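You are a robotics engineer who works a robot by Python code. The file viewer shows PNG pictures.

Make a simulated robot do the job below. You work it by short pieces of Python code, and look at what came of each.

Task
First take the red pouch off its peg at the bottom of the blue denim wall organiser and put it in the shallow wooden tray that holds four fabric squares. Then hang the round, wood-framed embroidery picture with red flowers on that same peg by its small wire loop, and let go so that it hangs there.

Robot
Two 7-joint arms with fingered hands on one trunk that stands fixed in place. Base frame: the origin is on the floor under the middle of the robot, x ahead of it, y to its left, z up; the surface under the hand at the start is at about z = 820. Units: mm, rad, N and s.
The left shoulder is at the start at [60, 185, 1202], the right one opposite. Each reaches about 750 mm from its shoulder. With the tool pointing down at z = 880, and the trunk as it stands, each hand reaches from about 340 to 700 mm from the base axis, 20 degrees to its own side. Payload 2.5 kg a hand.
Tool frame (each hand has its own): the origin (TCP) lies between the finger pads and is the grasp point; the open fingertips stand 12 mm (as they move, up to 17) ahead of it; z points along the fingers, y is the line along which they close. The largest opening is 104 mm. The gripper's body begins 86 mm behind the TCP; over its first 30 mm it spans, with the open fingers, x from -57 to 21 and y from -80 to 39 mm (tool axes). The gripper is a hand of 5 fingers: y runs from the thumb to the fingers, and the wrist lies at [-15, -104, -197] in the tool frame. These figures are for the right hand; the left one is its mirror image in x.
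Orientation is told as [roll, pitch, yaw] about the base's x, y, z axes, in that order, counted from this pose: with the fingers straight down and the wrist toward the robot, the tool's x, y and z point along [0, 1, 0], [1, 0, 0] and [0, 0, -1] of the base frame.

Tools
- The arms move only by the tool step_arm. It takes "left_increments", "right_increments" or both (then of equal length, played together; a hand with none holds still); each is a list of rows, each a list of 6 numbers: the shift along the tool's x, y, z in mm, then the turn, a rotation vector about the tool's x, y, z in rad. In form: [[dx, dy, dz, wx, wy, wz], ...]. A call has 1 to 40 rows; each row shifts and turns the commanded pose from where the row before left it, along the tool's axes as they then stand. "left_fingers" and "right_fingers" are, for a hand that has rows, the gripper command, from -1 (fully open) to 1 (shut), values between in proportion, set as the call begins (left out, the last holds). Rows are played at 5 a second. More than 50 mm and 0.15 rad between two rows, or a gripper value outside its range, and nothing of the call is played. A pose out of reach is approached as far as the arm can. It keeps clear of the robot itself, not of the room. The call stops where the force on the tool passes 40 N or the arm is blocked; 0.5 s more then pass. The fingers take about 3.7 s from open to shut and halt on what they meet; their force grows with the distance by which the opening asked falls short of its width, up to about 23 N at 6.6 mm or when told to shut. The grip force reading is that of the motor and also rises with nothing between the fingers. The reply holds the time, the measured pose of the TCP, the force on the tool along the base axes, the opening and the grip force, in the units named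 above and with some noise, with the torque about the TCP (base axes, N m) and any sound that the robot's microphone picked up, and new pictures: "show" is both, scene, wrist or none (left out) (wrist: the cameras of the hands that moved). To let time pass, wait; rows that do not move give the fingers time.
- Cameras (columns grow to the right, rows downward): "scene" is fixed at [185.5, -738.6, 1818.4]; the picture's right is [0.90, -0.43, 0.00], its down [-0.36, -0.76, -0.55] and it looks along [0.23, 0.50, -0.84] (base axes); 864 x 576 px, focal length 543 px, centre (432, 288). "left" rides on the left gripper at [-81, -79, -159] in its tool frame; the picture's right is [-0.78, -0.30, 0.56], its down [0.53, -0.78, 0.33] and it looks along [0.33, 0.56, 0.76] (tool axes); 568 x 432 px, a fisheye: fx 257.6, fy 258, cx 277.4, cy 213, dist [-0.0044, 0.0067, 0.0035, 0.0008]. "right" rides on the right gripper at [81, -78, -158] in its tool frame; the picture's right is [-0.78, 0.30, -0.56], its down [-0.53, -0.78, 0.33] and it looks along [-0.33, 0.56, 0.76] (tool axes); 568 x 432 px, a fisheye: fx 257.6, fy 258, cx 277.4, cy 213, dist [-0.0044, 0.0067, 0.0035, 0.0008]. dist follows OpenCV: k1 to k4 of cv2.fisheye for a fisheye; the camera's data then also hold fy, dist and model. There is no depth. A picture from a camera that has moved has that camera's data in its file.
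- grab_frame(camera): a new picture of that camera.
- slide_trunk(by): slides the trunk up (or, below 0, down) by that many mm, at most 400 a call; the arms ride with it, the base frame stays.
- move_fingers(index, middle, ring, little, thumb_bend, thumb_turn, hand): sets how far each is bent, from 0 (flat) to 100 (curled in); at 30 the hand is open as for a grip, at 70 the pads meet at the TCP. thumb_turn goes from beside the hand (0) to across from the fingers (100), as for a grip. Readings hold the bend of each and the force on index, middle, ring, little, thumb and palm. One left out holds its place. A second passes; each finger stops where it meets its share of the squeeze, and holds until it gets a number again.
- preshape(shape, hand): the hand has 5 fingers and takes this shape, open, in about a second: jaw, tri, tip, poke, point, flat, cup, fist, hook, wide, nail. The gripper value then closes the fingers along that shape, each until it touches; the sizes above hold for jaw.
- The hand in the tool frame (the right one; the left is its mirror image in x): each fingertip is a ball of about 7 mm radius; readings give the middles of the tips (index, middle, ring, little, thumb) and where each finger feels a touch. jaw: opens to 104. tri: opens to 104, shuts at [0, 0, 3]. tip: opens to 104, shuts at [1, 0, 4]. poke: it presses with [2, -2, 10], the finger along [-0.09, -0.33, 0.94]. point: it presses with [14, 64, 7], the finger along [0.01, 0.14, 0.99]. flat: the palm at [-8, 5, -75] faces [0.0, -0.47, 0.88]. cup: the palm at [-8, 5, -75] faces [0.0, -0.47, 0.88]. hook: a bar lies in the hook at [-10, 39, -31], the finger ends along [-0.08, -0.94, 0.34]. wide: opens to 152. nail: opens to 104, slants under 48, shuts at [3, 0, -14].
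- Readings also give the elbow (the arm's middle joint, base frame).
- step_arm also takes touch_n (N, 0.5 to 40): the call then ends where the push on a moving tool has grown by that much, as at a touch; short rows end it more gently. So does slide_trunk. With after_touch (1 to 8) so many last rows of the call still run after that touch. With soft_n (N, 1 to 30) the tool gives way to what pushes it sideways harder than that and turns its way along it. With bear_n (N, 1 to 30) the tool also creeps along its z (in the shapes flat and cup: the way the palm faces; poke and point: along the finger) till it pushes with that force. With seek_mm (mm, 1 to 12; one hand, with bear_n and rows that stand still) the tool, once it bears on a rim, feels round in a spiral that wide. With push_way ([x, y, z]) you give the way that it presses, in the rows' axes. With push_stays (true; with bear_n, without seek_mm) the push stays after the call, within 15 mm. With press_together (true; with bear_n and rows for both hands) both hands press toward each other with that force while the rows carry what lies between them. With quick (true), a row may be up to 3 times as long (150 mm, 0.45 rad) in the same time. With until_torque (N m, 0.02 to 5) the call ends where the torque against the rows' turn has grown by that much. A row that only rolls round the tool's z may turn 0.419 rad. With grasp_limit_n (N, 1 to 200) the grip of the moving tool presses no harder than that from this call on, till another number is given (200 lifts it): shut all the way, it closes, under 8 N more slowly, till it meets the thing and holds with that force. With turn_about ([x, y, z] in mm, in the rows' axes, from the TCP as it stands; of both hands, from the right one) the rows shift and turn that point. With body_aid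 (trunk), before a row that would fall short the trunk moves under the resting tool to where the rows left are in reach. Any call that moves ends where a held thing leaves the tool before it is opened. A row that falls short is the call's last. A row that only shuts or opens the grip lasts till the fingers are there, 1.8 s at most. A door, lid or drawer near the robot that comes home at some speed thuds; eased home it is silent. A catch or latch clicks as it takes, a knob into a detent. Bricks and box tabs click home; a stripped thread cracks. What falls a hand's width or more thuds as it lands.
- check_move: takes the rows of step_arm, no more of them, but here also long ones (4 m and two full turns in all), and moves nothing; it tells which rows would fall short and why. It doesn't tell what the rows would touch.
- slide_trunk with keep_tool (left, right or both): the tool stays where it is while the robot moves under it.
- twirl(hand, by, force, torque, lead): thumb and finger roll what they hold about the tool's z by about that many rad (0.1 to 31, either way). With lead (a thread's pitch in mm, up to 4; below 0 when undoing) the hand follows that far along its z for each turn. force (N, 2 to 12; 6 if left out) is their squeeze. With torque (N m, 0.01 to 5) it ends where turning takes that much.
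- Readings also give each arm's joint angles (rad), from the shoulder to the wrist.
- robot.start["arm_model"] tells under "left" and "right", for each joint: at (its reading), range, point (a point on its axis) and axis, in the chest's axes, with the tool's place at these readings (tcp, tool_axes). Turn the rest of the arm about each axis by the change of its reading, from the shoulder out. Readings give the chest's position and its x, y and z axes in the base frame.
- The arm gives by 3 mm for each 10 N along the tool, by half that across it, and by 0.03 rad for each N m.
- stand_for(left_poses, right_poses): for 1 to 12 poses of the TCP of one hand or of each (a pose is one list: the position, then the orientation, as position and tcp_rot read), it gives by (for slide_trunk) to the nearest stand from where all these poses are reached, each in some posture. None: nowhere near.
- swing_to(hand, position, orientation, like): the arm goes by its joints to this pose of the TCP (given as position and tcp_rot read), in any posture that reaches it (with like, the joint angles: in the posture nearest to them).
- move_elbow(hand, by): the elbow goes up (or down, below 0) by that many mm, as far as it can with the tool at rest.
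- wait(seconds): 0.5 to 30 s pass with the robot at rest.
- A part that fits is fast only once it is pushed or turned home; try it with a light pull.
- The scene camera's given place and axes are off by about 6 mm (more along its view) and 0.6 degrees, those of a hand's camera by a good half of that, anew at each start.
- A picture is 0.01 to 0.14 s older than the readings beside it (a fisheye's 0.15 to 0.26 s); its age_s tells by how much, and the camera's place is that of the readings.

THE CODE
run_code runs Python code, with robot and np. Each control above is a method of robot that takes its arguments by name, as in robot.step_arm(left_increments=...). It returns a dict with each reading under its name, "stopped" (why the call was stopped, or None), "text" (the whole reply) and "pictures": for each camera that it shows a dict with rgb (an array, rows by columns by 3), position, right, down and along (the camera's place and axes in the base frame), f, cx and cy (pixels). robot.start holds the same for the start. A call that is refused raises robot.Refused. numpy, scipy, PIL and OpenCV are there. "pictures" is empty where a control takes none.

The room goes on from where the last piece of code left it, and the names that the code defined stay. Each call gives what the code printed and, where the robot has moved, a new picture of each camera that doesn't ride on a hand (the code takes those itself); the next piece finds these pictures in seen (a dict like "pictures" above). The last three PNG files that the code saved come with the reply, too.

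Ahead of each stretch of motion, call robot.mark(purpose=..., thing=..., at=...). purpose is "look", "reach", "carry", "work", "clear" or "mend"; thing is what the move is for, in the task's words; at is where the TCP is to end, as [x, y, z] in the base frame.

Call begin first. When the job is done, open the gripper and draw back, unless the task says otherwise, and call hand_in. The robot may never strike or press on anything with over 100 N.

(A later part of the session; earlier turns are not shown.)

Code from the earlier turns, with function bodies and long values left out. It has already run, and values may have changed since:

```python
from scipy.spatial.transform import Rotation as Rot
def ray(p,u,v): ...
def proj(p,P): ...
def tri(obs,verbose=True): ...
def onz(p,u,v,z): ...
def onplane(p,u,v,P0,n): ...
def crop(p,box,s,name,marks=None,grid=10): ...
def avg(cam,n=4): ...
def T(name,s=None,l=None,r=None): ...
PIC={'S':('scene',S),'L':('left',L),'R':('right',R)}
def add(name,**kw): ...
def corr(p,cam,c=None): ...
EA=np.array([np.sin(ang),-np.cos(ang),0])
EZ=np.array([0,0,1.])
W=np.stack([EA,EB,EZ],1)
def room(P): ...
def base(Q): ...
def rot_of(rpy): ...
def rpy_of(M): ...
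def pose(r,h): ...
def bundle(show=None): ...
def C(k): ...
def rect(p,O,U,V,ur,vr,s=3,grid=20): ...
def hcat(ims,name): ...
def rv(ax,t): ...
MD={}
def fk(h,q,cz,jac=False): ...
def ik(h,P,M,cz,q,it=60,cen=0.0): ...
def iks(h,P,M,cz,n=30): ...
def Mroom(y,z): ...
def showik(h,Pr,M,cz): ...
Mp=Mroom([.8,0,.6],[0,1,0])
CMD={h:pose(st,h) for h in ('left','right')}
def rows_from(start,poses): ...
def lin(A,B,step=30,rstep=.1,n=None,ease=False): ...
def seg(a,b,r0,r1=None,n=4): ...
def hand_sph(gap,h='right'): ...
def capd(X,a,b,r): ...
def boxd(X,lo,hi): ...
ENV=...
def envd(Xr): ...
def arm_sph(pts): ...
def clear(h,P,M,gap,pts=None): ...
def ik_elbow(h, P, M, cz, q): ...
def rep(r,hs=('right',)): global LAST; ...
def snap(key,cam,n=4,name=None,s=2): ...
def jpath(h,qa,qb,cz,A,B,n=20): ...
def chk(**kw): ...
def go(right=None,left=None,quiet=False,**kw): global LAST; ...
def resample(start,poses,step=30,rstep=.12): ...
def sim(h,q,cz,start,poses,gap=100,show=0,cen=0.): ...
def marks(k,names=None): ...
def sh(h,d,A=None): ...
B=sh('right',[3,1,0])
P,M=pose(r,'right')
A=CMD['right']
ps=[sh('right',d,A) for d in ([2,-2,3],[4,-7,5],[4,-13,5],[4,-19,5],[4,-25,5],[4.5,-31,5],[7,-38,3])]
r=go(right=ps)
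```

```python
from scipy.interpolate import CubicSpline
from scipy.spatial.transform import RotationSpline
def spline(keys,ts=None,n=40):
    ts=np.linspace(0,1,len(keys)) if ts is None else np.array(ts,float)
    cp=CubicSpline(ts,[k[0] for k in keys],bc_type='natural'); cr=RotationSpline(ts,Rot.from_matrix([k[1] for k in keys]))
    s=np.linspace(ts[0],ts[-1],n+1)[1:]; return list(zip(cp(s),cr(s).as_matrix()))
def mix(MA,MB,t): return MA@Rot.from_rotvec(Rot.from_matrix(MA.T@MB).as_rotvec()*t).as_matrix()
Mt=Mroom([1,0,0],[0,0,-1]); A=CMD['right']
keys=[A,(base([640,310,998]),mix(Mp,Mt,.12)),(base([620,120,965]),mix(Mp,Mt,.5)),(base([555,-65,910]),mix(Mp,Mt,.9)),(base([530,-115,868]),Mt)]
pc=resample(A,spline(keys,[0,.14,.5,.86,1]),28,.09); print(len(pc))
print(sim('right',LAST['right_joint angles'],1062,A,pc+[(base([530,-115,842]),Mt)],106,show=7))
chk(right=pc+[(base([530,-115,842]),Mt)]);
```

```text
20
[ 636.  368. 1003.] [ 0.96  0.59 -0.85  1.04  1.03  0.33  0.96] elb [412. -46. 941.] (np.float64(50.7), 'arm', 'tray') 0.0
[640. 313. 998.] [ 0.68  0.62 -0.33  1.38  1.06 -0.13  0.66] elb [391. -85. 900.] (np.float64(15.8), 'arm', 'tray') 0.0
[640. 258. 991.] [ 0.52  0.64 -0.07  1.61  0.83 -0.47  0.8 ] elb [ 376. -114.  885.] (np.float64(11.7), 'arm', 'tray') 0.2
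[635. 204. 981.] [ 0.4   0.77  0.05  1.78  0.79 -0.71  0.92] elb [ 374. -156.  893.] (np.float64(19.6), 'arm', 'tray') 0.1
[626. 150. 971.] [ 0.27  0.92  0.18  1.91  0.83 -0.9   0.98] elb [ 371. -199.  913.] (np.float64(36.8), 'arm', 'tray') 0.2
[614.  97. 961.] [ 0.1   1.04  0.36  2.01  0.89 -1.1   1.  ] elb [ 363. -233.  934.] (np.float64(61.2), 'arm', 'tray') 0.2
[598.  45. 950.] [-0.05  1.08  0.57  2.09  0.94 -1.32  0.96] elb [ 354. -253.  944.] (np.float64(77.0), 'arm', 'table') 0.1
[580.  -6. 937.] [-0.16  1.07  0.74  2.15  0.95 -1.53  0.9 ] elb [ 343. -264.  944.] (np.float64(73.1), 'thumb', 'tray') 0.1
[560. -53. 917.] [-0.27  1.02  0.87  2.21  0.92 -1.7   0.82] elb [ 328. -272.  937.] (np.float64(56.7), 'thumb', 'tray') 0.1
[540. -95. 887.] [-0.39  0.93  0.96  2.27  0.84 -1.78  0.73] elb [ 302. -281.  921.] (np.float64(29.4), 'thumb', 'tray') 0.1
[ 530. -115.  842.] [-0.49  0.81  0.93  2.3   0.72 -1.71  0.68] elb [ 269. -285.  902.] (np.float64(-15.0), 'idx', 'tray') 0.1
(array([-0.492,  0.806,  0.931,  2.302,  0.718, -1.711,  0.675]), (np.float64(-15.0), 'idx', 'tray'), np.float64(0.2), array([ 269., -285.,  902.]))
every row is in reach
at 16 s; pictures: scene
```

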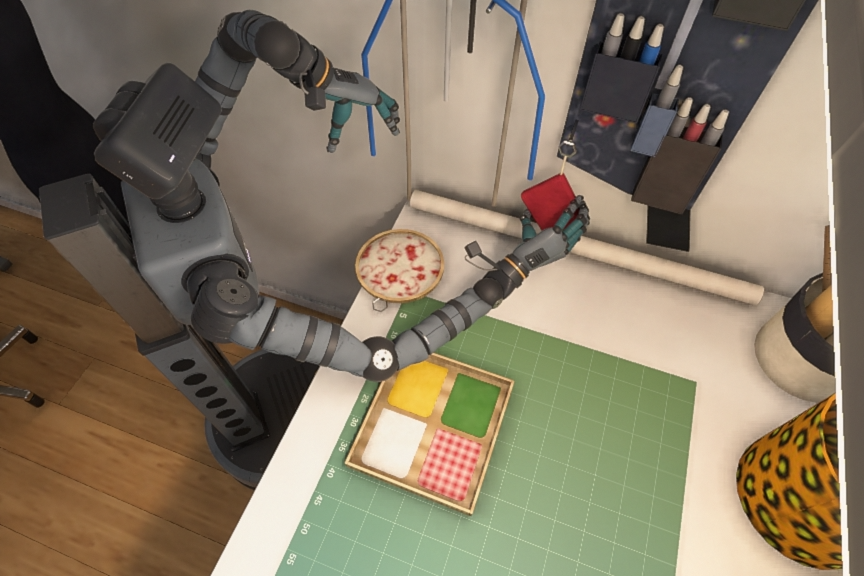

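```python
from scipy.optimize import minimize
d2r=np.radians
def Hrot(phi,beta,psi):  # room coords; phi: body to the right, beta: bottom out, psi: left side out
    return rv([0,0,1],d2r(psi))@rv([1,0,0],-d2r(beta))@rv([0,1,0],-d2r(phi))
LOOP=np.array([0,-3,114.])
th_=np.linspace(0,2*np.pi,72,endpoint=False)
RIM=np.r_[np.stack([94*np.cos(th_),0*th_-1,94*np.sin(th_)],1),np.stack([94*np.cos(th_),0*th_-6,94*np.sin(th_)],1)]
def grip(gam,dl,rho=78,thg=0):
    z=np.array([np.cos(d2r(dl)),0,np.sin(d2r(dl))]); y=np.array([0,1.,0]); z,y=z*np.cos(d2r(thg))+y*np.sin(d2r(thg)),y*np.cos(d2r(thg))-z*np.sin(d2r(thg))
    return rho*np.array([-np.sin(d2r(gam)),0,-np.cos(d2r(gam))]),np.stack([np.cross(y,z),y,z],1)
def tool_for(g,loop,H):
    c=np.array(loop)-H@LOOP; return base(c+H@g[0]),W@H@g[1]
def hoop_clear(loop,H):
    X=np.array(loop)+(RIM-LOOP)@H.T; D=envd(X)-5; i,j=np.unravel_index(D.argmin(),D.shape); return round(D[i,j],1),'hoop',list(ENV)[j]
SPH={g:hand_sph(g) for g in (6,30)}
def allclear(g,loop,H,gap=6):
    P,M=tool_for(g,loop,H); S_=SPH[gap][0]
    d1=(envd(room(P+S_[:,:3]@M.T))-S_[:,3:4]).min(); d2=(envd(np.array(loop)+(RIM-LOOP)@H.T)-5).min()
    w=room(P+M@[-15,-104,-197]); d3=505-np.linalg.norm(w-[173,-88,1060])
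    return min(d1,d2,d3)
def best(f,x0s):
    rs=[minimize(f,x,method='Nelder-Mead',options=dict(xatol=.2,fatol=.05,initial_simplex=np.array(x)+np.r_[np.zeros((1,len(x))),np.eye(len(x))*6])) for x in x0s]; return min(rs,key=lambda r:r.fun)
for gam,dl in ((15,15),(30,0),(30,15),(45,-15),(45,0),(45,15),(60,-30),(60,-15),(60,0),(75,-30),(90,-45)):
    g=grip(gam,dl)
    def f1(x):
        H=Hrot(*x); tilt=np.degrees(np.arccos(H[1,1])); return -3*min(12,min(allclear(g,[625,b,1150],H) for b in (380,395,410)))+tilt*.5+.1*x[0]
    r1=best(f1,[[32,20,0],[35,5,5]])
    def lp(x): H=Hrot(*x[:3]); return np.array([625,x[3],1147.5])-H@[0,0,10.5],H
    def f2(x): return -4*min(8,allclear(g,*lp(x),30))+abs(x[0])*.6+abs(x[1])+abs(x[2])*.5+max(0,405-x[3])
    r2=best(f2,[[12,12,0,425],[22,5,5,415]])
    print(gam,dl,'thread',r1.x.round(0),round(min(allclear(g,[625,b,1150],Hrot(*r1.x)) for b in (380,395,410)),1),'final',r2.x.round(0),round(allclear(g,*lp(r2.x),30),1),clear('right',*tool_for(g,*lp(r2.x)),30),hoop_clear(*lp(r2.x)))
```

```text
15 15 thread [30. 26.  3.] 12.0 final [  0.  14.   8. 427.] 8.1 (np.float64(8.1), 'lit', 'dowR') (np.float64(8.1), 'hoop', 'blue')
30 0 thread [33. 18.  0.] 12.0 final [ 11.   9.   0. 417.] 8.0 (np.float64(8.0), 'cam', 'table') (np.float64(8.1), 'hoop', 'blue')
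30 15 thread [31. 23.  2.] 12.0 final [  4.  18.   3. 428.] 8.1 (np.float64(8.1), 'lit', 'dowR') (np.float64(8.3), 'hoop', 'blue')
45 -15 thread [33.  8. -1.] 12.0 final [ 19.  -0.   0. 406.] 8.1 (np.float64(8.1), 'back', 'dowR') (np.float64(8.9), 'hoop', 'blue')
45 0 thread [33. 17.  0.] 12.0 final [ 17.  12.   0. 425.] 8.0 (np.float64(8.0), 'back', 'dowR') (np.float64(8.0), 'hoop', 'blue')
45 15 thread [32. 23.  2.] 12.0 final [  6.  24.   0. 433.] 8.0 (np.float64(8.0), 'lit', 'dowR') (np.float64(8.0), 'hoop', 'blue')
60 -30 thread [33.  3. -1.] 12.0 final [ 23.   0.  -0. 406.] 8.1 (np.float64(8.1), 'back', 'dowR') (np.float64(11.4), 'hoop', 'blue')
60 -15 thread [33.  5. -1.] 12.1 final [ 25.   0.   2. 405.] 8.6 (np.float64(8.6), 'back', 'dowR') (np.float64(9.7), 'hoop', 'pk3')
60 0 thread [33. 15. -0.] 12.1 final [ 23.  12.   0. 424.] 8.0 (np.float64(8.0), 'back', 'dowR') (np.float64(8.0), 'hoop', 'blue')
75 -30 thread [43.  4. -2.] 12.0 final [ 25.   1.   3. 405.] 8.1 (np.float64(8.1), 'back', 'dowR') (np.float64(8.1), 'hoop', 'pk3')
90 -45 thread [35.  0.  0.] 7.2 final [ 28.   5.   0. 405.] 8.1 (np.float64(8.1), 'back', 'dowR') (np.float64(10.8), 'hoop', 'blue')
at 16 s; pictures: none, as the robot has not moved
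```

```python
qa=np.array(LAST['right_joint angles']); A=CMD['right']
Bt=(base([530,-115,872]),Mt); Ft=(base([530,-115,842]),Mt)
for seed in ([0.3,1.7,-.5,2.3,1.1,-1.3,1.1],[0.6,1.9,-.9,2.3,1.0,-1.1,1.3],[0.,1.4,0.1,2.3,1.0,-1.4,1.0]):
    qb,e=ik('right',*Bt,1062,seed,it=200); print('target',qb,room(fk('right',qb,1062)[2][3]))
    pc=resample(A,jpath('right',qa,qb,1062,A,Bt,30),28,.09)
    print(len(pc),sim('right',qa,1062,A,pc,106,show=12))
```

```text
target [ 0.52   2.248 -0.947  2.288  1.055 -0.745  1.482] [ 281.501 -292.652 1204.297]
[ 638.  369. 1000.] [ 0.99  0.59 -0.89  1.    1.01  0.37  1.01] elb [413. -43. 945.] (np.float64(54.0), 'arm', 'tray') 0.1
[664. 285. 962.] [ 0.9   0.91 -0.91  1.26  1.05  0.16  1.08] elb [ 422. -129.  962.] (np.float64(68.9), 'arm', 'tray') 0.1
[664. 197. 925.] [ 0.78  1.23 -0.88  1.5   1.09 -0.06  1.12] elb [ 409. -206.  997.] (np.float64(69.9), 'thumb', 'table') 0.1
[644. 109. 895.] [ 0.64  1.54 -0.84  1.74  1.05 -0.25  1.27] elb [ 382. -262. 1053.] (np.float64(46.3), 'thumb', 'tray') 0.1
[610.  22. 875.] [ 0.6   1.85 -0.91  1.96  1.06 -0.41  1.37] elb [ 345. -291. 1118.] (np.float64(10.6), 'thumb', 'tray') 0.1
[565. -62. 868.] [ 0.58  2.11 -0.96  2.17  1.08 -0.6   1.41] elb [ 302. -300. 1174.] (np.float64(9.8), 'thumb', 'tray') 0.1
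[ 530. -115.  872.] [ 0.56  2.28 -0.98  2.3   1.09 -0.73  1.43] elb [ 271. -296. 1206.] (np.float64(15.0), 'idx', 'tray') 0.1
20 (array([ 0.563,  2.278, -0.975,  2.303,  1.092, -0.728,  1.433]), (np.float64(8.6), 'thumb', 'tray'), np.float64(0.1), array([ 271., -296., 1206.]))
target [ 0.68   2.183 -1.015  2.288  1.066 -0.851  1.399] [ 279.479 -308.991 1179.172]
[ 638.  369. 1000.] [ 0.99  0.59 -0.89  1.01  1.01  0.36  1.01] elb [414. -44. 945.] (np.float64(54.4), 'arm', 'tray') 0.2
[662. 284. 965.] [ 0.92  0.94 -0.92  1.29  1.05  0.1   1.07] elb [ 424. -134.  968.] (np.float64(77.3), 'arm', 'tray') 0.1
[659. 197. 929.] [ 0.82  1.25 -0.89  1.55  1.07 -0.15  1.12] elb [ 410. -208. 1004.] (np.float64(74.2), 'thumb', 'table') 0.1
[639. 109. 899.] [ 0.74  1.55 -0.9   1.78  1.06 -0.34  1.23] elb [ 381. -262. 1055.] (np.float64(49.3), 'thumb', 'tray') 0.1
[607.  23. 878.] [ 0.71  1.82 -0.95  1.98  1.07 -0.52  1.31] elb [ 344. -294. 1110.] (np.float64(14.2), 'thumb', 'tray') 0.1
[564. -62. 870.] [ 0.68  2.07 -0.99  2.18  1.09 -0.69  1.35] elb [ 301. -307. 1159.] (np.float64(11.7), 'thumb', 'tray') 0.1
[ 530. -115.  872.] [ 0.67  2.23 -1.02  2.3   1.1  -0.8   1.38] elb [ 270. -308. 1189.] (np.float64(15.0), 'idx', 'tray') 0.1
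20 (array([ 0.67 ,  2.234, -1.017,  2.303,  1.1  , -0.804,  1.378]), (np.float64(11.2), 'thumb', 'tray'), np.float64(0.2), array([ 270., -308., 1189.]))
target [-0.48   0.909  0.961  2.288  0.781 -1.765  0.734] [ 289.174 -289.222  921.668]
[636. 372. 996.] [ 0.97  0.57 -0.88  1.    1.02  0.35  1.  ] elb [411. -41. 942.] (np.float64(50.9), 'arm', 'tray') 0.0
[642. 316. 920.] [ 0.63  0.61 -0.4   1.29  1.07 -0.14  0.77] elb [384. -88. 892.] (np.float64(10.3), 'arm', 'tray') 0.0
[638. 233. 874.] [ 0.38  0.75 -0.17  1.54  0.91 -0.47  0.95] elb [ 368. -152.  885.] (np.float64(10.0), 'arm', 'tray') 0.1
[625. 142. 849.] [ 0.09  1.    0.01  1.75  0.92 -0.66  1.07] elb [ 358. -226.  919.] (np.float64(6.3), 'lit', 'table') 0.0
[602.  50. 841.] [-0.38  1.14  0.45  1.95  0.96 -0.89  1.07] elb [ 334. -281.  958.] (np.float64(-14.8), 'thumb', 'tray') 0.1
[569. -40. 850.] [-0.63  1.04  0.86  2.14  0.94 -1.28  0.94] elb [ 300. -303.  956.] (np.float64(-9.3), 'ring', 'tray') 0.1
[ 530. -115.  872.] [-0.76  0.99  1.13  2.3   0.9  -1.64  0.84] elb [ 279. -316.  960.] (np.float64(15.0), 'idx', 'tray') 0.1
21 (array([-0.761,  0.986,  1.133,  2.303,  0.904, -1.639,  0.84 ]), (np.float64(-18.0), 'thumb', 'tray'), np.float64(0.2), array([ 279., -316.,  960.]))
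at 16 s; pictures: none, as the robot has not moved
```

```python
qb,e=ik('right',*Bt,1062,[0.6,1.9,-.9,2.3,1.0,-1.1,1.3],it=200)
jp=jpath('right',qa,qb,1062,A,Bt,30)
jp=[(p+[0,0,42*np.sin(np.pi*t**1.5)],m) for (p,m),t in zip(jp,np.arange(1,31)/30)]
pc=resample(A,jp,28,.09)
res=sim('right',qa,1062,A,pc,106); print(len(pc),res)
PP=np.array([[-62,-57,5],[-59,50,5],[47,-58,5],[75,55,5],[133,98,5]])
print([round(envd(room(p+PP@m.T)).min()) for p,m in pc])
c=chk(right=pc+[Ft])
if 'every row' in c['text']:
    r=go(right=pc)
    snap('R6','right',name='a.png');snap('S6','scene');snap('L6','left')
    crop(PIC['S6'][1],(320,320,540,530),5,'b.png')
```

```text
20 (array([ 0.867,  2.169, -1.108,  2.303,  1.101, -0.928,  1.295]), (np.float64(15.0), 'idx', 'tray'), np.float64(0.2), array([ 269., -324., 1158.]))
[53, 72, 79, 75, 72, 70, 68, 67, 62, 43, 38, 36, 34, 32, 30, 28, 26, 24, 22, 21]
every row is in reach
t 21.0 stopped: None chest [3.2, -1.1, 1061.7]
right P [ 528.8 -114.5  870.7] err [-1.2  0.5 -1.3] rot err [-0.004  0.    -0.001] F [-0.4 -0.6 -0.4] Mo [ 0.01 -0.01 -0.02] gap 85.5 grip 7.3
  q [0.806, 2.161, -1.079, 2.306, 1.065, -0.916, 1.356] elbow [ 275. -320. 1163.] ff [2.9, 2.2, 0.0, 0.0, 4.9, 0.0] bend [40.0, 40.0, 35.0, 45.0, 33.0, 98.0]
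  tips [[4.8, 46.2, 3.9], [-11.2, 44.6, 4.9], [-27.0, 52.0, 0.7], [-42.6, 42.5, -12.0], [-0.2, -55.7, 2.9]]
   right_touch [[5.1, 39.5, 4.5], [-11.4, 39.9, 5.6], None, None, [0.9, -49.9, 2.9]]
   right joints allow a turn about the tool's z of [1.047, -0.349]
at 21 s; pictures: scene, a.png, b.png
```

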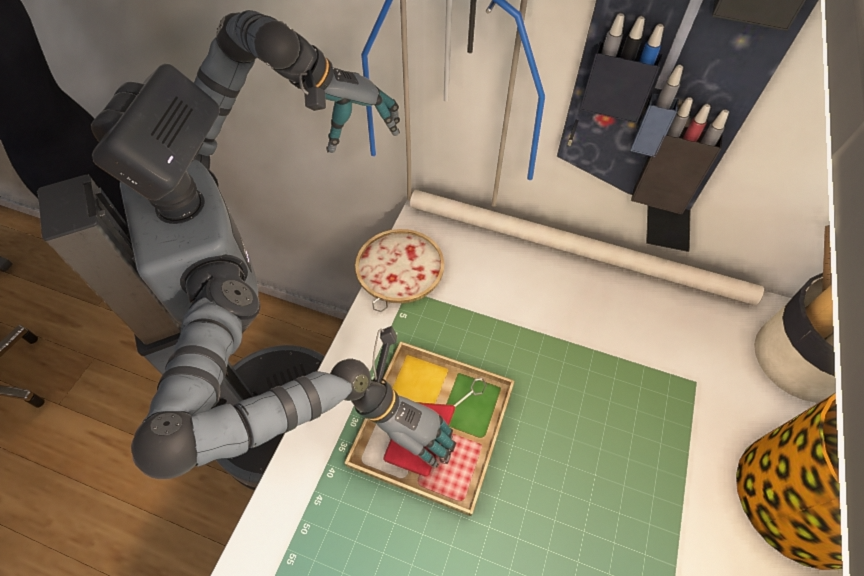

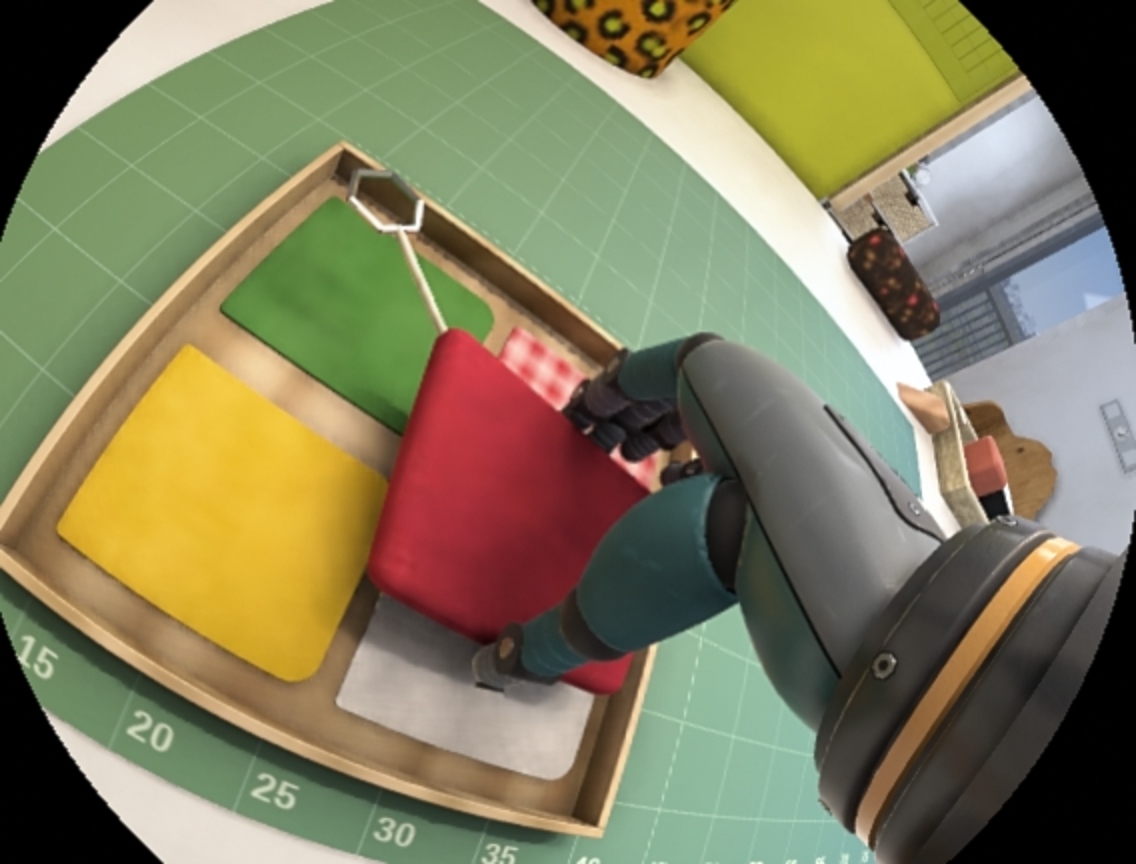

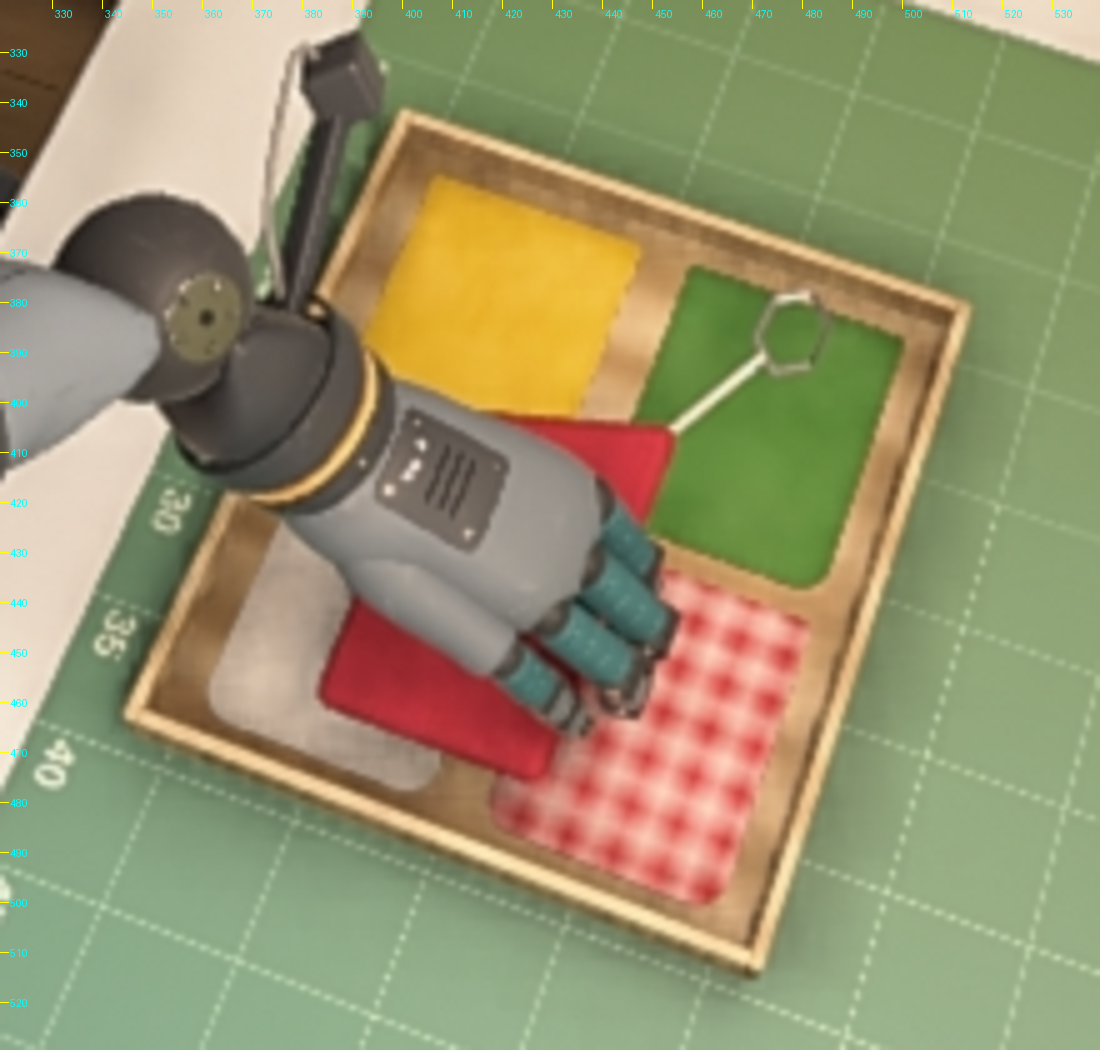

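```python
r=go(right=lin(CMD['right'],(base([533,-111,844]),Mt),n=4),touch_n=3)
robot.mark(purpose='clear',thing='red pouch',at=list(base([533,-111,900])))
r=go(right=[CMD['right']],right_fingers=-0.85)
snap('R7','right',name='a.png')
```

```text
t 22.8 stopped: stopped in row 4 (right hand): the force on the tool changed by as much as was asked; the commanded pose now lies on the row's line, as far along as the tool got chest [3.2, -1.0, 1061.7]
right P [ 531.8 -111.5  850.7] err [0. 0. 0.] rot err [0. 0. 0.] F [-0.3  0.6  0.4] Mo [-0.06  0.06  0.01] gap 84.6 grip 7.0
  q [0.791, 2.103, -1.131, 2.292, 0.965, -0.908, 1.424] elbow [ 288. -316. 1154.] ff [2.6, 2.0, 0.0, 0.2, 4.5, 0.1] bend [41.0, 42.0, 35.0, 46.0, 34.0, 98.0]
  tips [[5.2, 43.8, 4.4], [-10.9, 43.2, 3.7], [-27.0, 52.0, 0.7], [-42.3, 40.8, -11.9], [0.0, -55.0, 3.1]]
   right_touch [[6.0, 38.3, 3.5], [-10.7, 38.5, 4.2], None, None, [1.1, -47.9, -1.1]]
   right joints allow a turn about the tool's z of [1.047, -0.349]
   stopped in row 4 (right hand) the force on the tool changed by as much as was asked; the commanded pose now lies on the row's line, as far along as the tool got
t 24.4 stopped: None chest [3.2, -1.0, 1061.7]
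right P [ 532.  -112.3  851.9] err [ 0.2 -0.8  1.2] rot err [ 0.     0.001 -0.001] F [-0.4 -0.1 -0.6] Mo [-0.01 -0.01  0.03] gap 140.8 grip 0.1
  q [0.791, 2.105, -1.129, 2.288, 0.97, -0.906, 1.419] elbow [ 288. -316. 1154.] ff [0.0, 0.0, 0.0, 0.0, 0.1, 0.0] bend [19.0, 20.0, 17.0, 7.0, 0.0, 100.0]
  tips [[5.1, 76.3, -8.4], [-11.6, 76.8, -8.6], [-26.9, 78.8, -12.2], [-43.2, 72.9, -31.7], [-0.5, -79.5, -10.2]]
   left_mean force [0.13, 0.03, -0.06]
   right_mean force [0.04, 0.02, 0.21]
   right joints allow a turn about the tool's z of [1.047, -0.349]
at 24 s; pictures: scene, a.png
```

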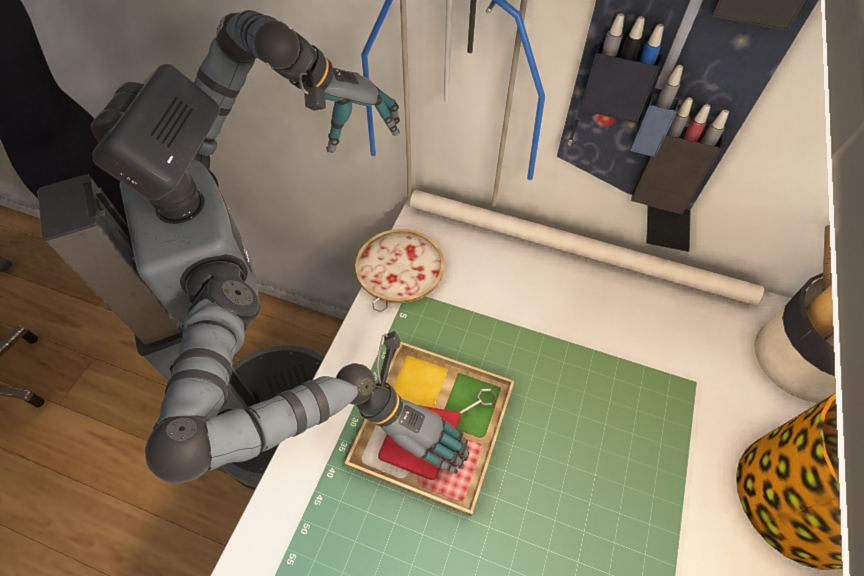

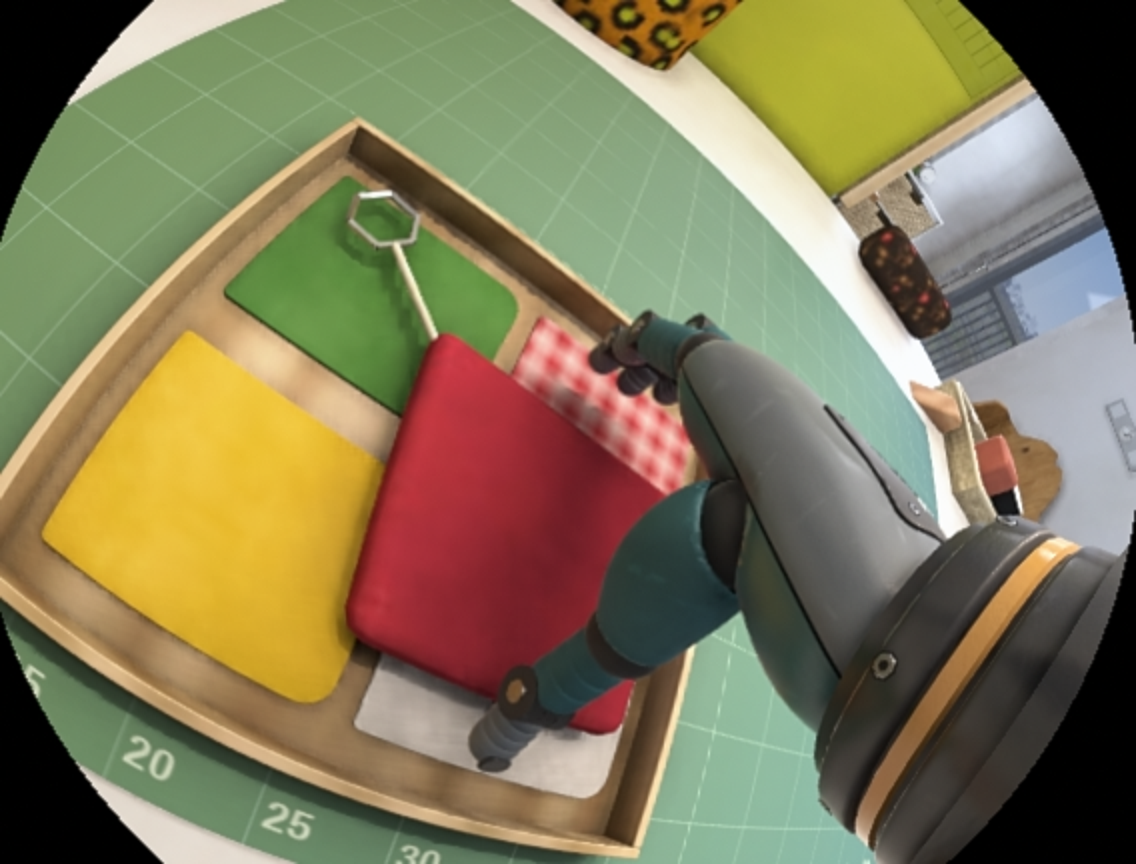

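```python
bundle(show=['tiptop','tipbot','pegroot','blue_end','fl1','fl3','lv1','lv2','lv3','lv4','dowelR'])
H0=np.array([[-1,0,0],[0,0,-1],[0,-1,0.]]).T
def gripL(gl=0,dl=0,rho=76,flip=True):
    z=-np.array([np.cos(d2r(dl)),0,np.sin(d2r(dl))]); y=np.array([0,-1. if flip else 1.,0])
    return rho*np.array([np.cos(d2r(gl)),0,np.sin(d2r(gl))]),np.stack([np.cross(y,z),y,z],1)
def tool_c(g,c,H): return base(np.array(c)+H@g[0]),W@H@g[1]
def elbow_scan(h,P,M,cz,gap=30,n=60):
    lo,hi=MD[h]['rng'].T; out=[]; g=np.random.default_rng(1)
    for i in range(n):
        q,e=ik(h,P,M,cz,g.uniform(lo,hi),it=80)
        if e<1 and np.minimum(q-lo,hi-q).min()>.12 and all(np.abs(q-o).max()>.45 for o in out):
            if clear(h,P,M,gap,fk(h,q,cz)[2])[1]!='arm' or clear(h,P,M,gap,fk(h,q,cz)[2])[0]>15: out.append(q)
    for q in sorted(out,key=lambda q:fk(h,q,cz)[2][3][2]): print('  ',h,q.round(2),'elbow',room(fk(h,q,cz)[2][3]).round(0),'wrist',room(fk(h,q,cz)[2][5]).round(0),clear(h,P,M,gap,fk(h,q,cz)[2]))
gR=grip(38,-8)
print('thread'); elbow_scan('right',*tool_for(gR,[625,380,1150],Hrot(33,13,0)),1062)
for dl in (0,20):
    print('pick',dl); elbow_scan('left',*tool_c(gripL(10,dl),[340,242,824],H0),1062)
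for chi,c in ((-50,[345,170,930]),(-65,[345,170,930])):
    H=rv([0,0,1],d2r(chi))@H0; print('hand over',chi,c)
    elbow_scan('left',*tool_c(gripL(10,20),c,H),1062); elbow_scan('right',*tool_c(gR,c,H),1062)
```

```text
scene [ -2.744  -0.493 -18.103  -0.008  -0.004  -0.01 ]
left [ 0.453  0.623 -8.915 -0.004  0.001  0.004]
right [ 2.225 -0.215  2.296 -0.003 -0.002 -0.003]
pegroot [ 624.9  460.4 1147.6] {'S': 0.2, 'R': 0.6, 'L1': 0.3, 'R1': 0.4}
blue_end [ 570.5  382.9 1048.9] {'S': 0.2, 'L': 0.1, 'R': 0.7, 'R1': 0.8, 'L1': 0.2, 'R2': 0.5}
fl1 [335.8 202.3 824.8] {'S': 0.2, 'L': 0.1, 'R': 0.3, 'L1': 0.1}
fl3 [343.4 294.6 824.1] {'S': 0.3, 'L': 0.1, 'R': 0.3, 'L1': 0.2}
lv1 [322.6 126.4 830.9] {'S': 0.2, 'L': 0.1, 'R': 0.1}
lv2 [331.  112.2 829.5] {'S': 0.3, 'L': 0.6, 'R': 0.6}
lv3 [347.2 112.4 828.8] {'S': 0.3, 'L': 0.4, 'R': 0.5}
lv4 [355.9 127.6 827.4] {'S': 0.0, 'L': 0.3, 'R': 0.3}
dowelR [501.  418.  904.8] {'S': 0.7, 'L': 1.8, 'R': 0.5, 'R1': 0.2}
tiptop [ 624.8  392.9 1155.1] {'R1': 0.1, 'L1': 0.5, 'S': 0.5, 'R2': 0.1}
tipbot [ 625.5  394.6 1145. ] {'R1': 0.5, 'L1': 0.3, 'S': 0.2, 'R2': 0.3}
thread
   right [ 0.76  0.09 -0.13  1.11 -0.72 -0.15 -1.17] elbow [331.  37. 882.] wrist [496. 225. 936.] (np.float64(12.3), 'cam', 'table')
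   right [ 0.76  0.1  -0.14  1.11  2.4   0.15  2.  ] elbow [332.  36. 882.] wrist [496. 225. 936.] (np.float64(12.3), 'cam', 'table')
   right [ 0.77 -0.12  0.23  1.11 -2.47  0.14  0.22] elbow [297.  73. 884.] wrist [496. 225. 936.] (np.float64(12.3), 'cam', 'table')
   right [ 0.81 -0.24  0.44  1.11  0.94 -0.24  2.88] elbow [280.  95. 894.] wrist [496. 225. 936.] (np.float64(12.3), 'cam', 'table')
   right [ 0.83 -0.27  0.5   1.11 -2.18  0.27 -0.34] elbow [276. 100. 898.] wrist [496. 225. 936.] (np.float64(12.3), 'cam', 'table')
   right [ 0.83  0.29 -0.49  1.11  2.16  0.32  2.59] elbow [367.   8. 899.] wrist [496. 225. 936.] (np.float64(12.3), 'cam', 'table')
   right [ 0.84  0.31 -0.53  1.11 -0.99 -0.34 -0.51] elbow [370.   6. 901.] wrist [496. 225. 936.] (np.float64(12.3), 'cam', 'table')
   right [ 1.05  0.49 -1.07  1.11 -0.89 -0.57 -0.13] elbow [408. -15. 948.] wrist [496. 225. 936.] (np.float64(12.3), 'cam', 'table')
   right [ 1.43  0.53 -1.84  1.11 -0.63 -0.82  0.27] elbow [ 428.   -5. 1024.] wrist [496. 225. 936.] (np.float64(12.3), 'cam', 'table')
   right [ 1.69  0.39 -2.43  1.11 -0.38 -0.97  0.61] elbow [ 417.   29. 1079.] wrist [496. 225. 936.] (np.float64(12.3), 'cam', 'table')
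pick 0
   left [-0.31  0.15 -0.38  1.66 -0.35  0.97  0.47] elbow [-156.  153.  800.] wrist [ 69. 245. 718.] (np.float64(8.8), 'thumb', 'table')
   left [-0.06  0.49 -0.86  1.66  0.32  0.97 -0.06] elbow [-168.  252.  816.] wrist [ 68. 245. 718.] (np.float64(8.8), 'thumb', 'table')
   left [ 0.14  0.59 -1.15  1.66 -2.52 -1.06  2.87] elbow [-155.  297.  831.] wrist [ 69. 245. 718.] (np.float64(8.8), 'thumb', 'table')
   left [ 0.25  0.63 -1.31  1.66  0.75  1.13 -0.37] elbow [-144.  318.  840.] wrist [ 69. 245. 718.] (np.float64(8.8), 'thumb', 'table')
   left [ 0.72  0.6  -1.96  1.66 -1.97 -1.46  2.54] elbow [-80. 374. 881.] wrist [ 69. 245. 718.] (np.float64(8.8), 'thumb', 'table')
   left [ 0.88  0.52 -2.2   1.66  1.32  1.62 -0.66] elbow [-46. 385. 899.] wrist [ 69. 245. 718.] (np.float64(8.8), 'thumb', 'table')
pick 20
   left [-0.13  0.38 -0.95  1.68  0.59  1.04 -0.59] elbow [-162.  217.  805.] wrist [ 75. 177. 718.] (np.float64(9.0), 'thumb', 'table')
   left [ 0.06  0.47 -1.21  1.68 -2.3  -1.18  2.38] elbow [-146.  263.  813.] wrist [ 75. 177. 718.] (np.float64(9.0), 'thumb', 'table')
   left [-0.49 -0.15 -0.27  1.68 -0.43  0.99  0.2 ] elbow [-133.   65.  818.] wrist [ 75. 177. 718.] (np.float64(9.0), 'thumb', 'table')
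   left [ 0.64  0.45 -1.99  1.68 -1.78 -1.67  2.13] elbow [-58. 346. 856.] wrist [ 75. 177. 718.] (np.float64(9.0), 'thumb', 'table')
   left [ 0.68  0.44 -2.04  1.68  1.39  1.71 -1.02] elbow [-49. 350. 860.] wrist [ 75. 177. 718.] (np.float64(9.0), 'thumb', 'table')
hand over -50 [345, 170, 930]
   left [-0.01  0.13 -0.26  1.81  2.34 -1.02 -1.75] elbow [-97. 207. 793.] wrist [125. 331. 824.] (np.float64(64.5), 'thumb', 'table')
   left [ 0.01  0.2  -0.31  1.81 -0.71  0.97  1.33] elbow [-105.  221.  796.] wrist [125. 331. 824.] (np.float64(64.5), 'thumb', 'table')
   left [ 0.18  0.5  -0.66  1.81 -0.19  0.82  0.92] elbow [-129.  297.  825.] wrist [125. 331. 824.] (np.float64(64.5), 'thumb', 'table')
   left [ 0.49  0.71 -1.12  1.81  0.4   0.85  0.45] elbow [-124.  365.  875.] wrist [124. 331. 824.] (np.float64(56.6), 'arm', 'wall')
   right [ 0.38  0.77  0.12  1.82  1.71 -1.72  2.28] elbow [ 373. -159.  892.] wrist [ 515.   -2. 1036.] (np.float64(20.0), 'arm', 'tray')
   right [ 0.42  1.14 -0.23  1.82 -1.14  1.34 -0.97] elbow [ 393. -215.  965.] wrist [ 515.   -2. 1035.] (np.float64(52.0), 'lit', 'tray')
   right [ 0.84  1.37 -0.84  1.82 -0.9   1.12 -1.12] elbow [ 401. -231. 1027.] wrist [ 515.   -2. 1035.] (np.float64(52.0), 'lit', 'tray')
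   right [ 1.42  1.41 -1.5   1.82 -0.77  1.03 -1.21] elbow [ 404. -231. 1055.] wrist [ 515.   -2. 1035.] (np.float64(52.0), 'lit', 'tray')
   right [ 1.63  1.41 -1.74  1.82  2.41 -1.    1.9 ] elbow [ 404. -231. 1064.] wrist [ 515.   -2. 1036.] (np.float64(52.0), 'lit', 'tray')
   right [ 1.83  1.4  -1.97  1.83 -0.69  0.98 -1.27] elbow [ 405. -230. 1072.] wrist [ 515.   -2. 1036.] (np.float64(52.0), 'lit', 'tray')
   right [-0.61  1.99  0.23  1.82 -0.21  0.84 -1.65] elbow [ 404. -204. 1146.] wrist [ 515.   -2. 1035.] (np.float64(52.0), 'lit', 'tray')
   right [-0.56  2.3  -0.07  1.82  0.32  0.85 -2.09] elbow [ 395. -152. 1204.] wrist [ 515.   -2. 1035.] (np.float64(52.0), 'lit', 'tray')
hand over -65 [345, 170, 930]
   left [ 0.26  0.13 -0.29  1.5   2.41 -1.26 -1.62] elbow [-48. 256. 807.] wrist [174. 383. 824.] (np.float64(48.8), 'cuff', 'table')
   left [ 0.22 -0.23  0.12  1.5  -1.16  1.58  1.74] elbow [  9. 187. 809.] wrist [174. 382. 824.] (np.float64(48.8), 'cuff', 'table')
   left [ 0.29  0.24 -0.42  1.5  -0.58  1.19  1.42] elbow [-60. 279. 814.] wrist [174. 382. 824.] (np.float64(48.8), 'cuff', 'table')
   left [ 0.67  0.59 -1.15  1.5   0.21  1.09  0.86] elbow [-75. 377. 884.] wrist [174. 382. 824.] (np.float64(45.4), 'arm', 'wall')
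   left [ 0.87  0.63 -1.46  1.5  -2.67 -1.15 -2.47] elbow [-64. 400. 916.] wrist [174. 383. 824.] (np.float64(21.9), 'arm', 'wall')
   right [-0.05  1.08  0.27  2.1   1.8  -1.26  2.46] elbow [ 354. -249.  939.] wrist [ 465.  -40. 1036.] (np.float64(48.8), 'lit', 'tray')
   right [-0.09  1.15  0.26  2.1  -1.29  1.18 -0.7 ] elbow [ 357. -258.  956.] wrist [ 465.  -40. 1036.] (np.float64(48.8), 'lit', 'tray')
   right [ 1.71  1.62 -1.82  2.1  -0.94  0.79 -0.93] elbow [ 369. -276. 1059.] wrist [ 465.  -40. 1035.] (np.float64(48.8), 'lit', 'tray')
   right [ 1.44  1.62 -1.55  2.1   2.22 -0.78  2.2 ] elbow [ 370. -276. 1063.] wrist [ 465.  -40. 1036.] (np.float64(48.8), 'lit', 'tray')
   right [ 1.13  1.63 -1.26  2.1  -0.9   0.76 -0.95] elbow [ 370. -275. 1067.] wrist [ 465.  -40. 1035.] (np.float64(48.8), 'lit', 'tray')
   right [ 0.09  1.77 -0.33  2.1  -0.65  0.64 -1.16] elbow [ 372. -266. 1110.] wrist [ 465.  -40. 1035.] (np.float64(48.8), 'lit', 'tray')
   right [-0.27  2.22 -0.3   2.1   0.37  0.56 -2.05] elbow [ 371. -200. 1211.] wrist [ 465.  -40. 1035.] (np.float64(48.8), 'lit', 'tray')
   right [-0.32  2.31 -0.33  2.1  -2.58 -0.61  0.92] elbow [ 369. -181. 1226.] wrist [ 465.  -40. 1036.] (np.float64(48.8), 'lit', 'tray')
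at 24 s; pictures: none, as the robot has not moved
```

```python
import time
ENV['hoop']=('b',(240,110,820),(440,342,834))
CZ=1062
def selfd(X):  # rough trunk, head and column (room coords)
    Xb=base(X); return np.minimum(boxd(Xb,(-150,-110,500),(110,110,CZ+70)),boxd(Xb,(-60,-90,CZ),(150,90,CZ+300)))
def qclear(h,q,gap,extra=None):
    P,M,pts=fk(h,q,CZ); 
    if (gap,h) not in SPH: SPH[(gap,h)]=hand_sph(gap,h)
    S_=SPH[(gap,h)][0]
    if extra is not None: S_=np.r_[S_,extra]
    A=arm_sph(pts); X=room(np.r_[P+S_[:,:3]@M.T,A[3:,:3]]); r=np.r_[S_[:,3],A[3:,3]]
    return min((envd(X).min(1)-r).min(),(selfd(X)-r).min()+15),P,M
def bez(qa,qm,qb,n): 
    t=np.linspace(0,1,n+1)[:,None]; return (1-t)**2*qa+2*t*(1-t)*qm+t**2*qb
def plan(h,qa,qb,gap,want=35,extra=None,n=14,wj=60,pen=None):
    lo,hi=MD[h]['rng'].T
    def f(qm):
        Q=bez(qa,qm,qb,n); o=[qclear(h,q,gap,extra) for q in Q]; P=np.array([x[1] for x in o])
        c=np.linalg.norm(np.diff(P,axis=0),axis=1).sum()+wj*np.linalg.norm(np.diff(Q,axis=0),axis=1).sum()+wj*.3*np.sum((qm-(qa+qb)/2)**2)
        c+=sum(max(0,want-x[0])**2 for x in o[1:-1])*.3+3000*(np.maximum(0,lo+.15-Q)**2+np.maximum(0,Q-hi+.15)**2).sum()
        if pen: c+=pen(o)
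        return c
    s=minimize(f,(qa+qb)/2,method='L-BFGS-B',options=dict(maxiter=40,eps=1e-3)); return s.x
def qpath(h,Q,A,B):
    ps=[fk(h,q,CZ)[:2] for q in Q]; ts=np.linspace(0,1,len(Q))
    dA=A[0]-ps[0][0]; dB=B[0]-ps[-1][0]; wA=Rot.from_matrix(ps[0][1].T@A[1]).as_rotvec(); wB=Rot.from_matrix(ps[-1][1].T@B[1]).as_rotvec()
    return [(p+dA*(1-t)+dB*t,m@Rot.from_rotvec(wA*(1-t)+wB*t).as_matrix()) for (p,m),t in zip(ps,ts)][1:]
gL=gripL(8,0)
PickL=tool_c(gL,[340,241,824],H0); PreL=(PickL[0]+base([-65,0,2]),PickL[1]); print(room(PickL[0]))
qla=np.array(LAST['left_joint angles']); qlb,e=ik('left',*PreL,CZ,[-0.1,0.55,-0.9,1.8,0.3,0.97,0],it=200); print(qlb,e)
t0=time.time(); qm=plan('left',qla,qlb,80); print(qm,time.time()-t0)
pl=resample(CMD['left'],qpath('left',bez(qla,qm,qlb,60),CMD['left'],PreL),30,.12); print(len(pl))
print(sim('left',qla,CZ,CMD['left'],pl,80,show=8)); chk(left=pl+[PickL]);
```

```text
[264.74  230.423 824.   ]
[-0.225  0.66  -0.808  1.784  0.338  1.073 -0.067] 0.05186123505321326
[ 1.246  0.065 -0.769  2.622  0.204  0.078  0.7  ] 3.163377523422241
34
[ 288.  256. 1167.] [ 2.34  0.23 -1.32  1.48  1.67 -1.83  1.26] elb [  15.  336. 1252.] (np.float64(60.9), 'lit', 'blueL') 0.1
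[ 327.  233. 1152.] [ 2.26  0.22 -1.3   1.59  1.56 -1.63  1.21] elb [  26.  345. 1237.] (np.float64(77.1), 'arm', 'wall') 0.1
[ 357.  204. 1143.] [ 2.19  0.22 -1.28  1.68  1.46 -1.44  1.17] elb [  35.  354. 1221.] (np.float64(68.0), 'arm', 'wall') 0.1
[ 378.  171. 1139.] [ 2.1   0.23 -1.26  1.76  1.35 -1.24  1.13] elb [  43.  363. 1203.] (np.float64(58.7), 'arm', 'wall') 0.1
[ 389.  136. 1142.] [ 2.01  0.24 -1.24  1.84  1.23 -1.05  1.09] elb [  49.  373. 1183.] (np.float64(49.2), 'arm', 'wall') 0.1
[ 390.  104. 1151.] [ 1.92  0.25 -1.21  1.92  1.1  -0.86  1.07] elb [  53.  382. 1159.] (np.float64(39.5), 'arm', 'wall') 0.1
[ 383.   80. 1165.] [ 1.8   0.26 -1.18  1.98  0.94 -0.68  1.05] elb [  56.  392. 1130.] (np.float64(30.2), 'arm', 'wall') 0.1
[ 369.   66. 1182.] [ 1.64  0.28 -1.12  2.04  0.75 -0.5   1.04] elb [  58.  399. 1090.] (np.float64(22.9), 'arm', 'wall') 0.1
[ 351.   67. 1197.] [ 1.43  0.28 -1.04  2.1   0.55 -0.33  0.99] elb [  57.  400. 1036.] (np.float64(21.8), 'arm', 'wall') 0.2
[ 332.   86. 1202.] [ 1.17  0.28 -0.94  2.14  0.37 -0.14  0.9 ] elb [ 46. 390. 971.] (np.float64(31.7), 'arm', 'wall') 0.0
[ 316.  126. 1184.] [ 0.86  0.29 -0.84  2.15  0.22  0.11  0.76] elb [ 14. 364. 900.] (np.float64(57.8), 'arm', 'wall') 0.0
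[ 307.  168. 1137.] [ 0.56  0.32 -0.76  2.13  0.13  0.35  0.62] elb [-31. 329. 848.] (np.float64(80.5), 'wrist', 'blueL') 0.2
[ 299.  197. 1081.] [ 0.33  0.35 -0.71  2.08  0.09  0.53  0.51] elb [-75. 299. 822.] (np.float64(82.3), 'cuff', 'blueL') 0.1
[ 287.  215. 1021.] [ 0.13  0.39 -0.66  2.03  0.07  0.68  0.41] elb [-116.  272.  811.] (np.float64(73.4), 'cuff', 'hoop') 0.1
[269. 227. 960.] [-0.04  0.42 -0.62  1.96  0.06  0.8   0.33] elb [-154.  248.  810.] (np.float64(55.0), 'thumb', 'hoop') 0.1
[245. 232. 902.] [-0.2   0.46 -0.59  1.9   0.06  0.91  0.26] elb [-188.  229.  816.] (np.float64(10.2), 'thumb', 'hoop') 0.1
[213. 231. 846.] [-0.34  0.5  -0.56  1.83  0.06  1.    0.19] elb [-218.  212.  828.] (np.float64(23.4), 'thumb', 'hoop') 0.1
[200. 230. 826.] [-0.39  0.51 -0.55  1.8   0.06  1.03  0.17] elb [-228.  207.  833.] (np.float64(46.3), 'idx', 'hoop') 0.1
(array([-0.393,  0.513, -0.545,  1.799,  0.059,  1.032,  0.168]), (np.float64(-7.2), 'thumb', 'hoop'), np.float64(0.2), array([-228.,  207.,  833.]))
every row is in reach
at 24 s; pictures: scene
```

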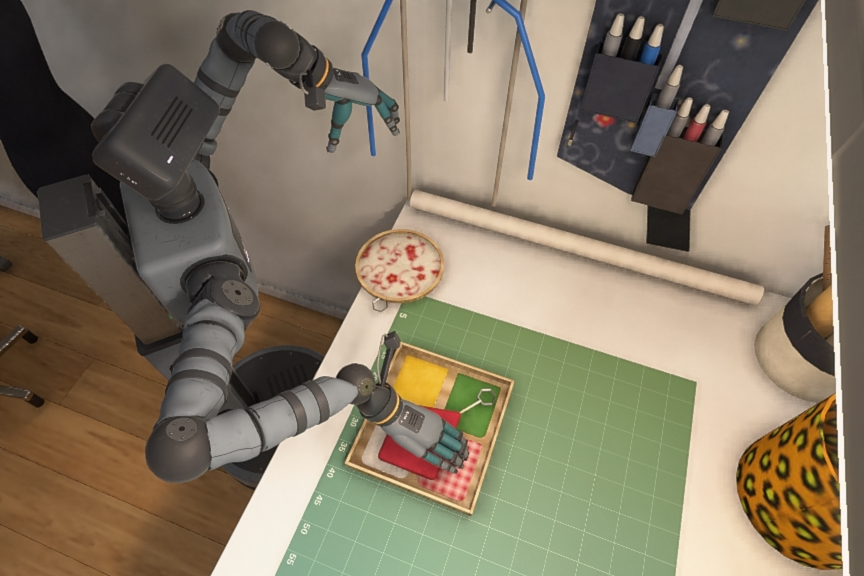

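```python
def bez(qa,qm,qb,n):
    t=np.linspace(0,1,n+1)[:,None]; return (1-t)**3*qa+3*t*(1-t)**2*qm[:7]+3*t*t*(1-t)*qm[7:]+t**3*qb
def plan(h,qa,qb,gap,want=35,extra=None,n=30,wj=60,pen=None,it=35,wc=.4):
    lo,hi=MD[h]['rng'].T; x0=np.r_[qa+(qb-qa)/3,qa+(qb-qa)*2/3]
    def f(qm):
        Q=bez(qa,qm,qb,n); o=[qclear(h,q,gap,extra) for q in Q]; P=np.array([x[1] for x in o])
        c=np.linalg.norm(np.diff(P,axis=0),axis=1).sum()+wj*np.linalg.norm(np.diff(Q,axis=0),axis=1).sum()+wj*.2*np.sum((qm-x0)**2)
        c+=sum(max(0,want-x[0])**2 for x in o[1:-1])*wc+3000*(np.maximum(0,lo+.15-Q)**2+np.maximum(0,Q-hi+.15)**2).sum()
        c+=.01*np.sum(np.diff(P,axis=0)**2)
        if pen: c+=pen(o)
        return c
    return minimize(f,x0,method='L-BFGS-B',options=dict(maxiter=it,eps=1e-3)).x
PreL=(PickL[0]+base([-68,0,2]),PickL[1]); qlb,e=ik('left',*PreL,CZ,[-0.3,0.55,-0.65,1.8,0.15,1.0,0.1],it=200)
t0=time.time(); qm=plan('left',qla,qlb,80,want=48); print(qm,time.time()-t0)
pl=resample(CMD['left'],qpath('left',bez(qla,qm,qlb,60),CMD['left'],PreL),30,.12); print(len(pl))
print(sim('left',qla,CZ,CMD['left'],pl,80,show=8)); chk(left=pl+[PickL]);
```

```text
[ 1.086 -0.4   -0.458  1.761  0.409 -2.075  0.633  0.006  1.204 -0.364  3.171  1.018  0.605 -0.079] 11.822417974472046
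28
[ 287.  256. 1164.] [ 2.34  0.22 -1.33  1.48  1.67 -1.84  1.26] elb [  17.  335. 1252.] (np.float64(61.2), 'lit', 'blueL') 0.1
[ 321.  237. 1121.] [ 2.23  0.18 -1.34  1.56  1.6  -1.68  1.14] elb [  39.  342. 1231.] (np.float64(80.2), 'arm', 'wall') 0.1
[ 349.  215. 1088.] [ 2.1   0.2  -1.33  1.65  1.52 -1.49  1.06] elb [  48.  360. 1203.] (np.float64(62.3), 'arm', 'wall') 0.1
[ 370.  200. 1070.] [ 1.96  0.28 -1.31  1.76  1.43 -1.26  1.01] elb [  45.  383. 1168.] (np.float64(38.6), 'arm', 'wall') 0.1
[ 383.  196. 1062.] [ 1.81  0.38 -1.29  1.88  1.28 -1.02  0.99] elb [  30.  407. 1129.] (np.float64(14.7), 'arm', 'wall') 0.2
[ 387.  204. 1061.] [ 1.65  0.51 -1.27  2.01  1.06 -0.79  1.02] elb [   4.  426. 1087.] (np.float64(-4.3), 'arm', 'wall') 0.0
[ 379.  220. 1063.] [ 1.42  0.63 -1.2   2.13  0.74 -0.6   1.09] elb [ -27.  436. 1036.] (np.float64(-13.5), 'arm', 'wall') 0.2
[ 358.  237. 1066.] [ 1.11  0.71 -1.03  2.24  0.37 -0.46  1.15] elb [-62. 428. 974.] (np.float64(-5.9), 'arm', 'wall') 0.0
[ 324.  248. 1069.] [ 0.7   0.72 -0.78  2.34  0.03 -0.29  1.15] elb [-101.  396.  909.] (np.float64(25.7), 'arm', 'wall') 0.0
[ 281.  254. 1066.] [ 0.25  0.62 -0.5   2.39 -0.2  -0.01  1.06] elb [-141.  330.  848.] (np.float64(51.0), 'lit', 'blueL') 0.0
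[ 234.  263. 1037.] [-0.17  0.42 -0.27  2.35 -0.28  0.43  0.87] elb [-177.  231.  813.] (np.float64(62.7), 'lit', 'blueL') 0.0
[211. 267. 978.] [-0.37  0.31 -0.2   2.2  -0.28  0.75  0.73] elb [-197.  176.  814.] (np.float64(67.6), 'lit', 'blueL') 0.1
[203. 259. 916.] [-0.46  0.28 -0.2   2.04 -0.3   0.93  0.63] elb [-206.  153.  819.] (np.float64(38.7), 'thumb', 'hoop') 0.1
[199. 242. 855.] [-0.51  0.25 -0.22  1.88 -0.33  1.04  0.56] elb [-211.  140.  823.] (np.float64(31.1), 'thumb', 'hoop') 0.1
[197. 230. 826.] [-0.52  0.24 -0.24  1.8  -0.35  1.08  0.52] elb [-211.  135.  824.] (np.float64(48.3), 'idx', 'hoop') 0.1
(array([-0.524,  0.244, -0.241,  1.803, -0.349,  1.084,  0.524]), (np.float64(-13.6), 'arm', 'wall'), np.float64(0.2), array([-211.,  135.,  824.]))
every row is in reach
at 24 s; pictures: scene
```

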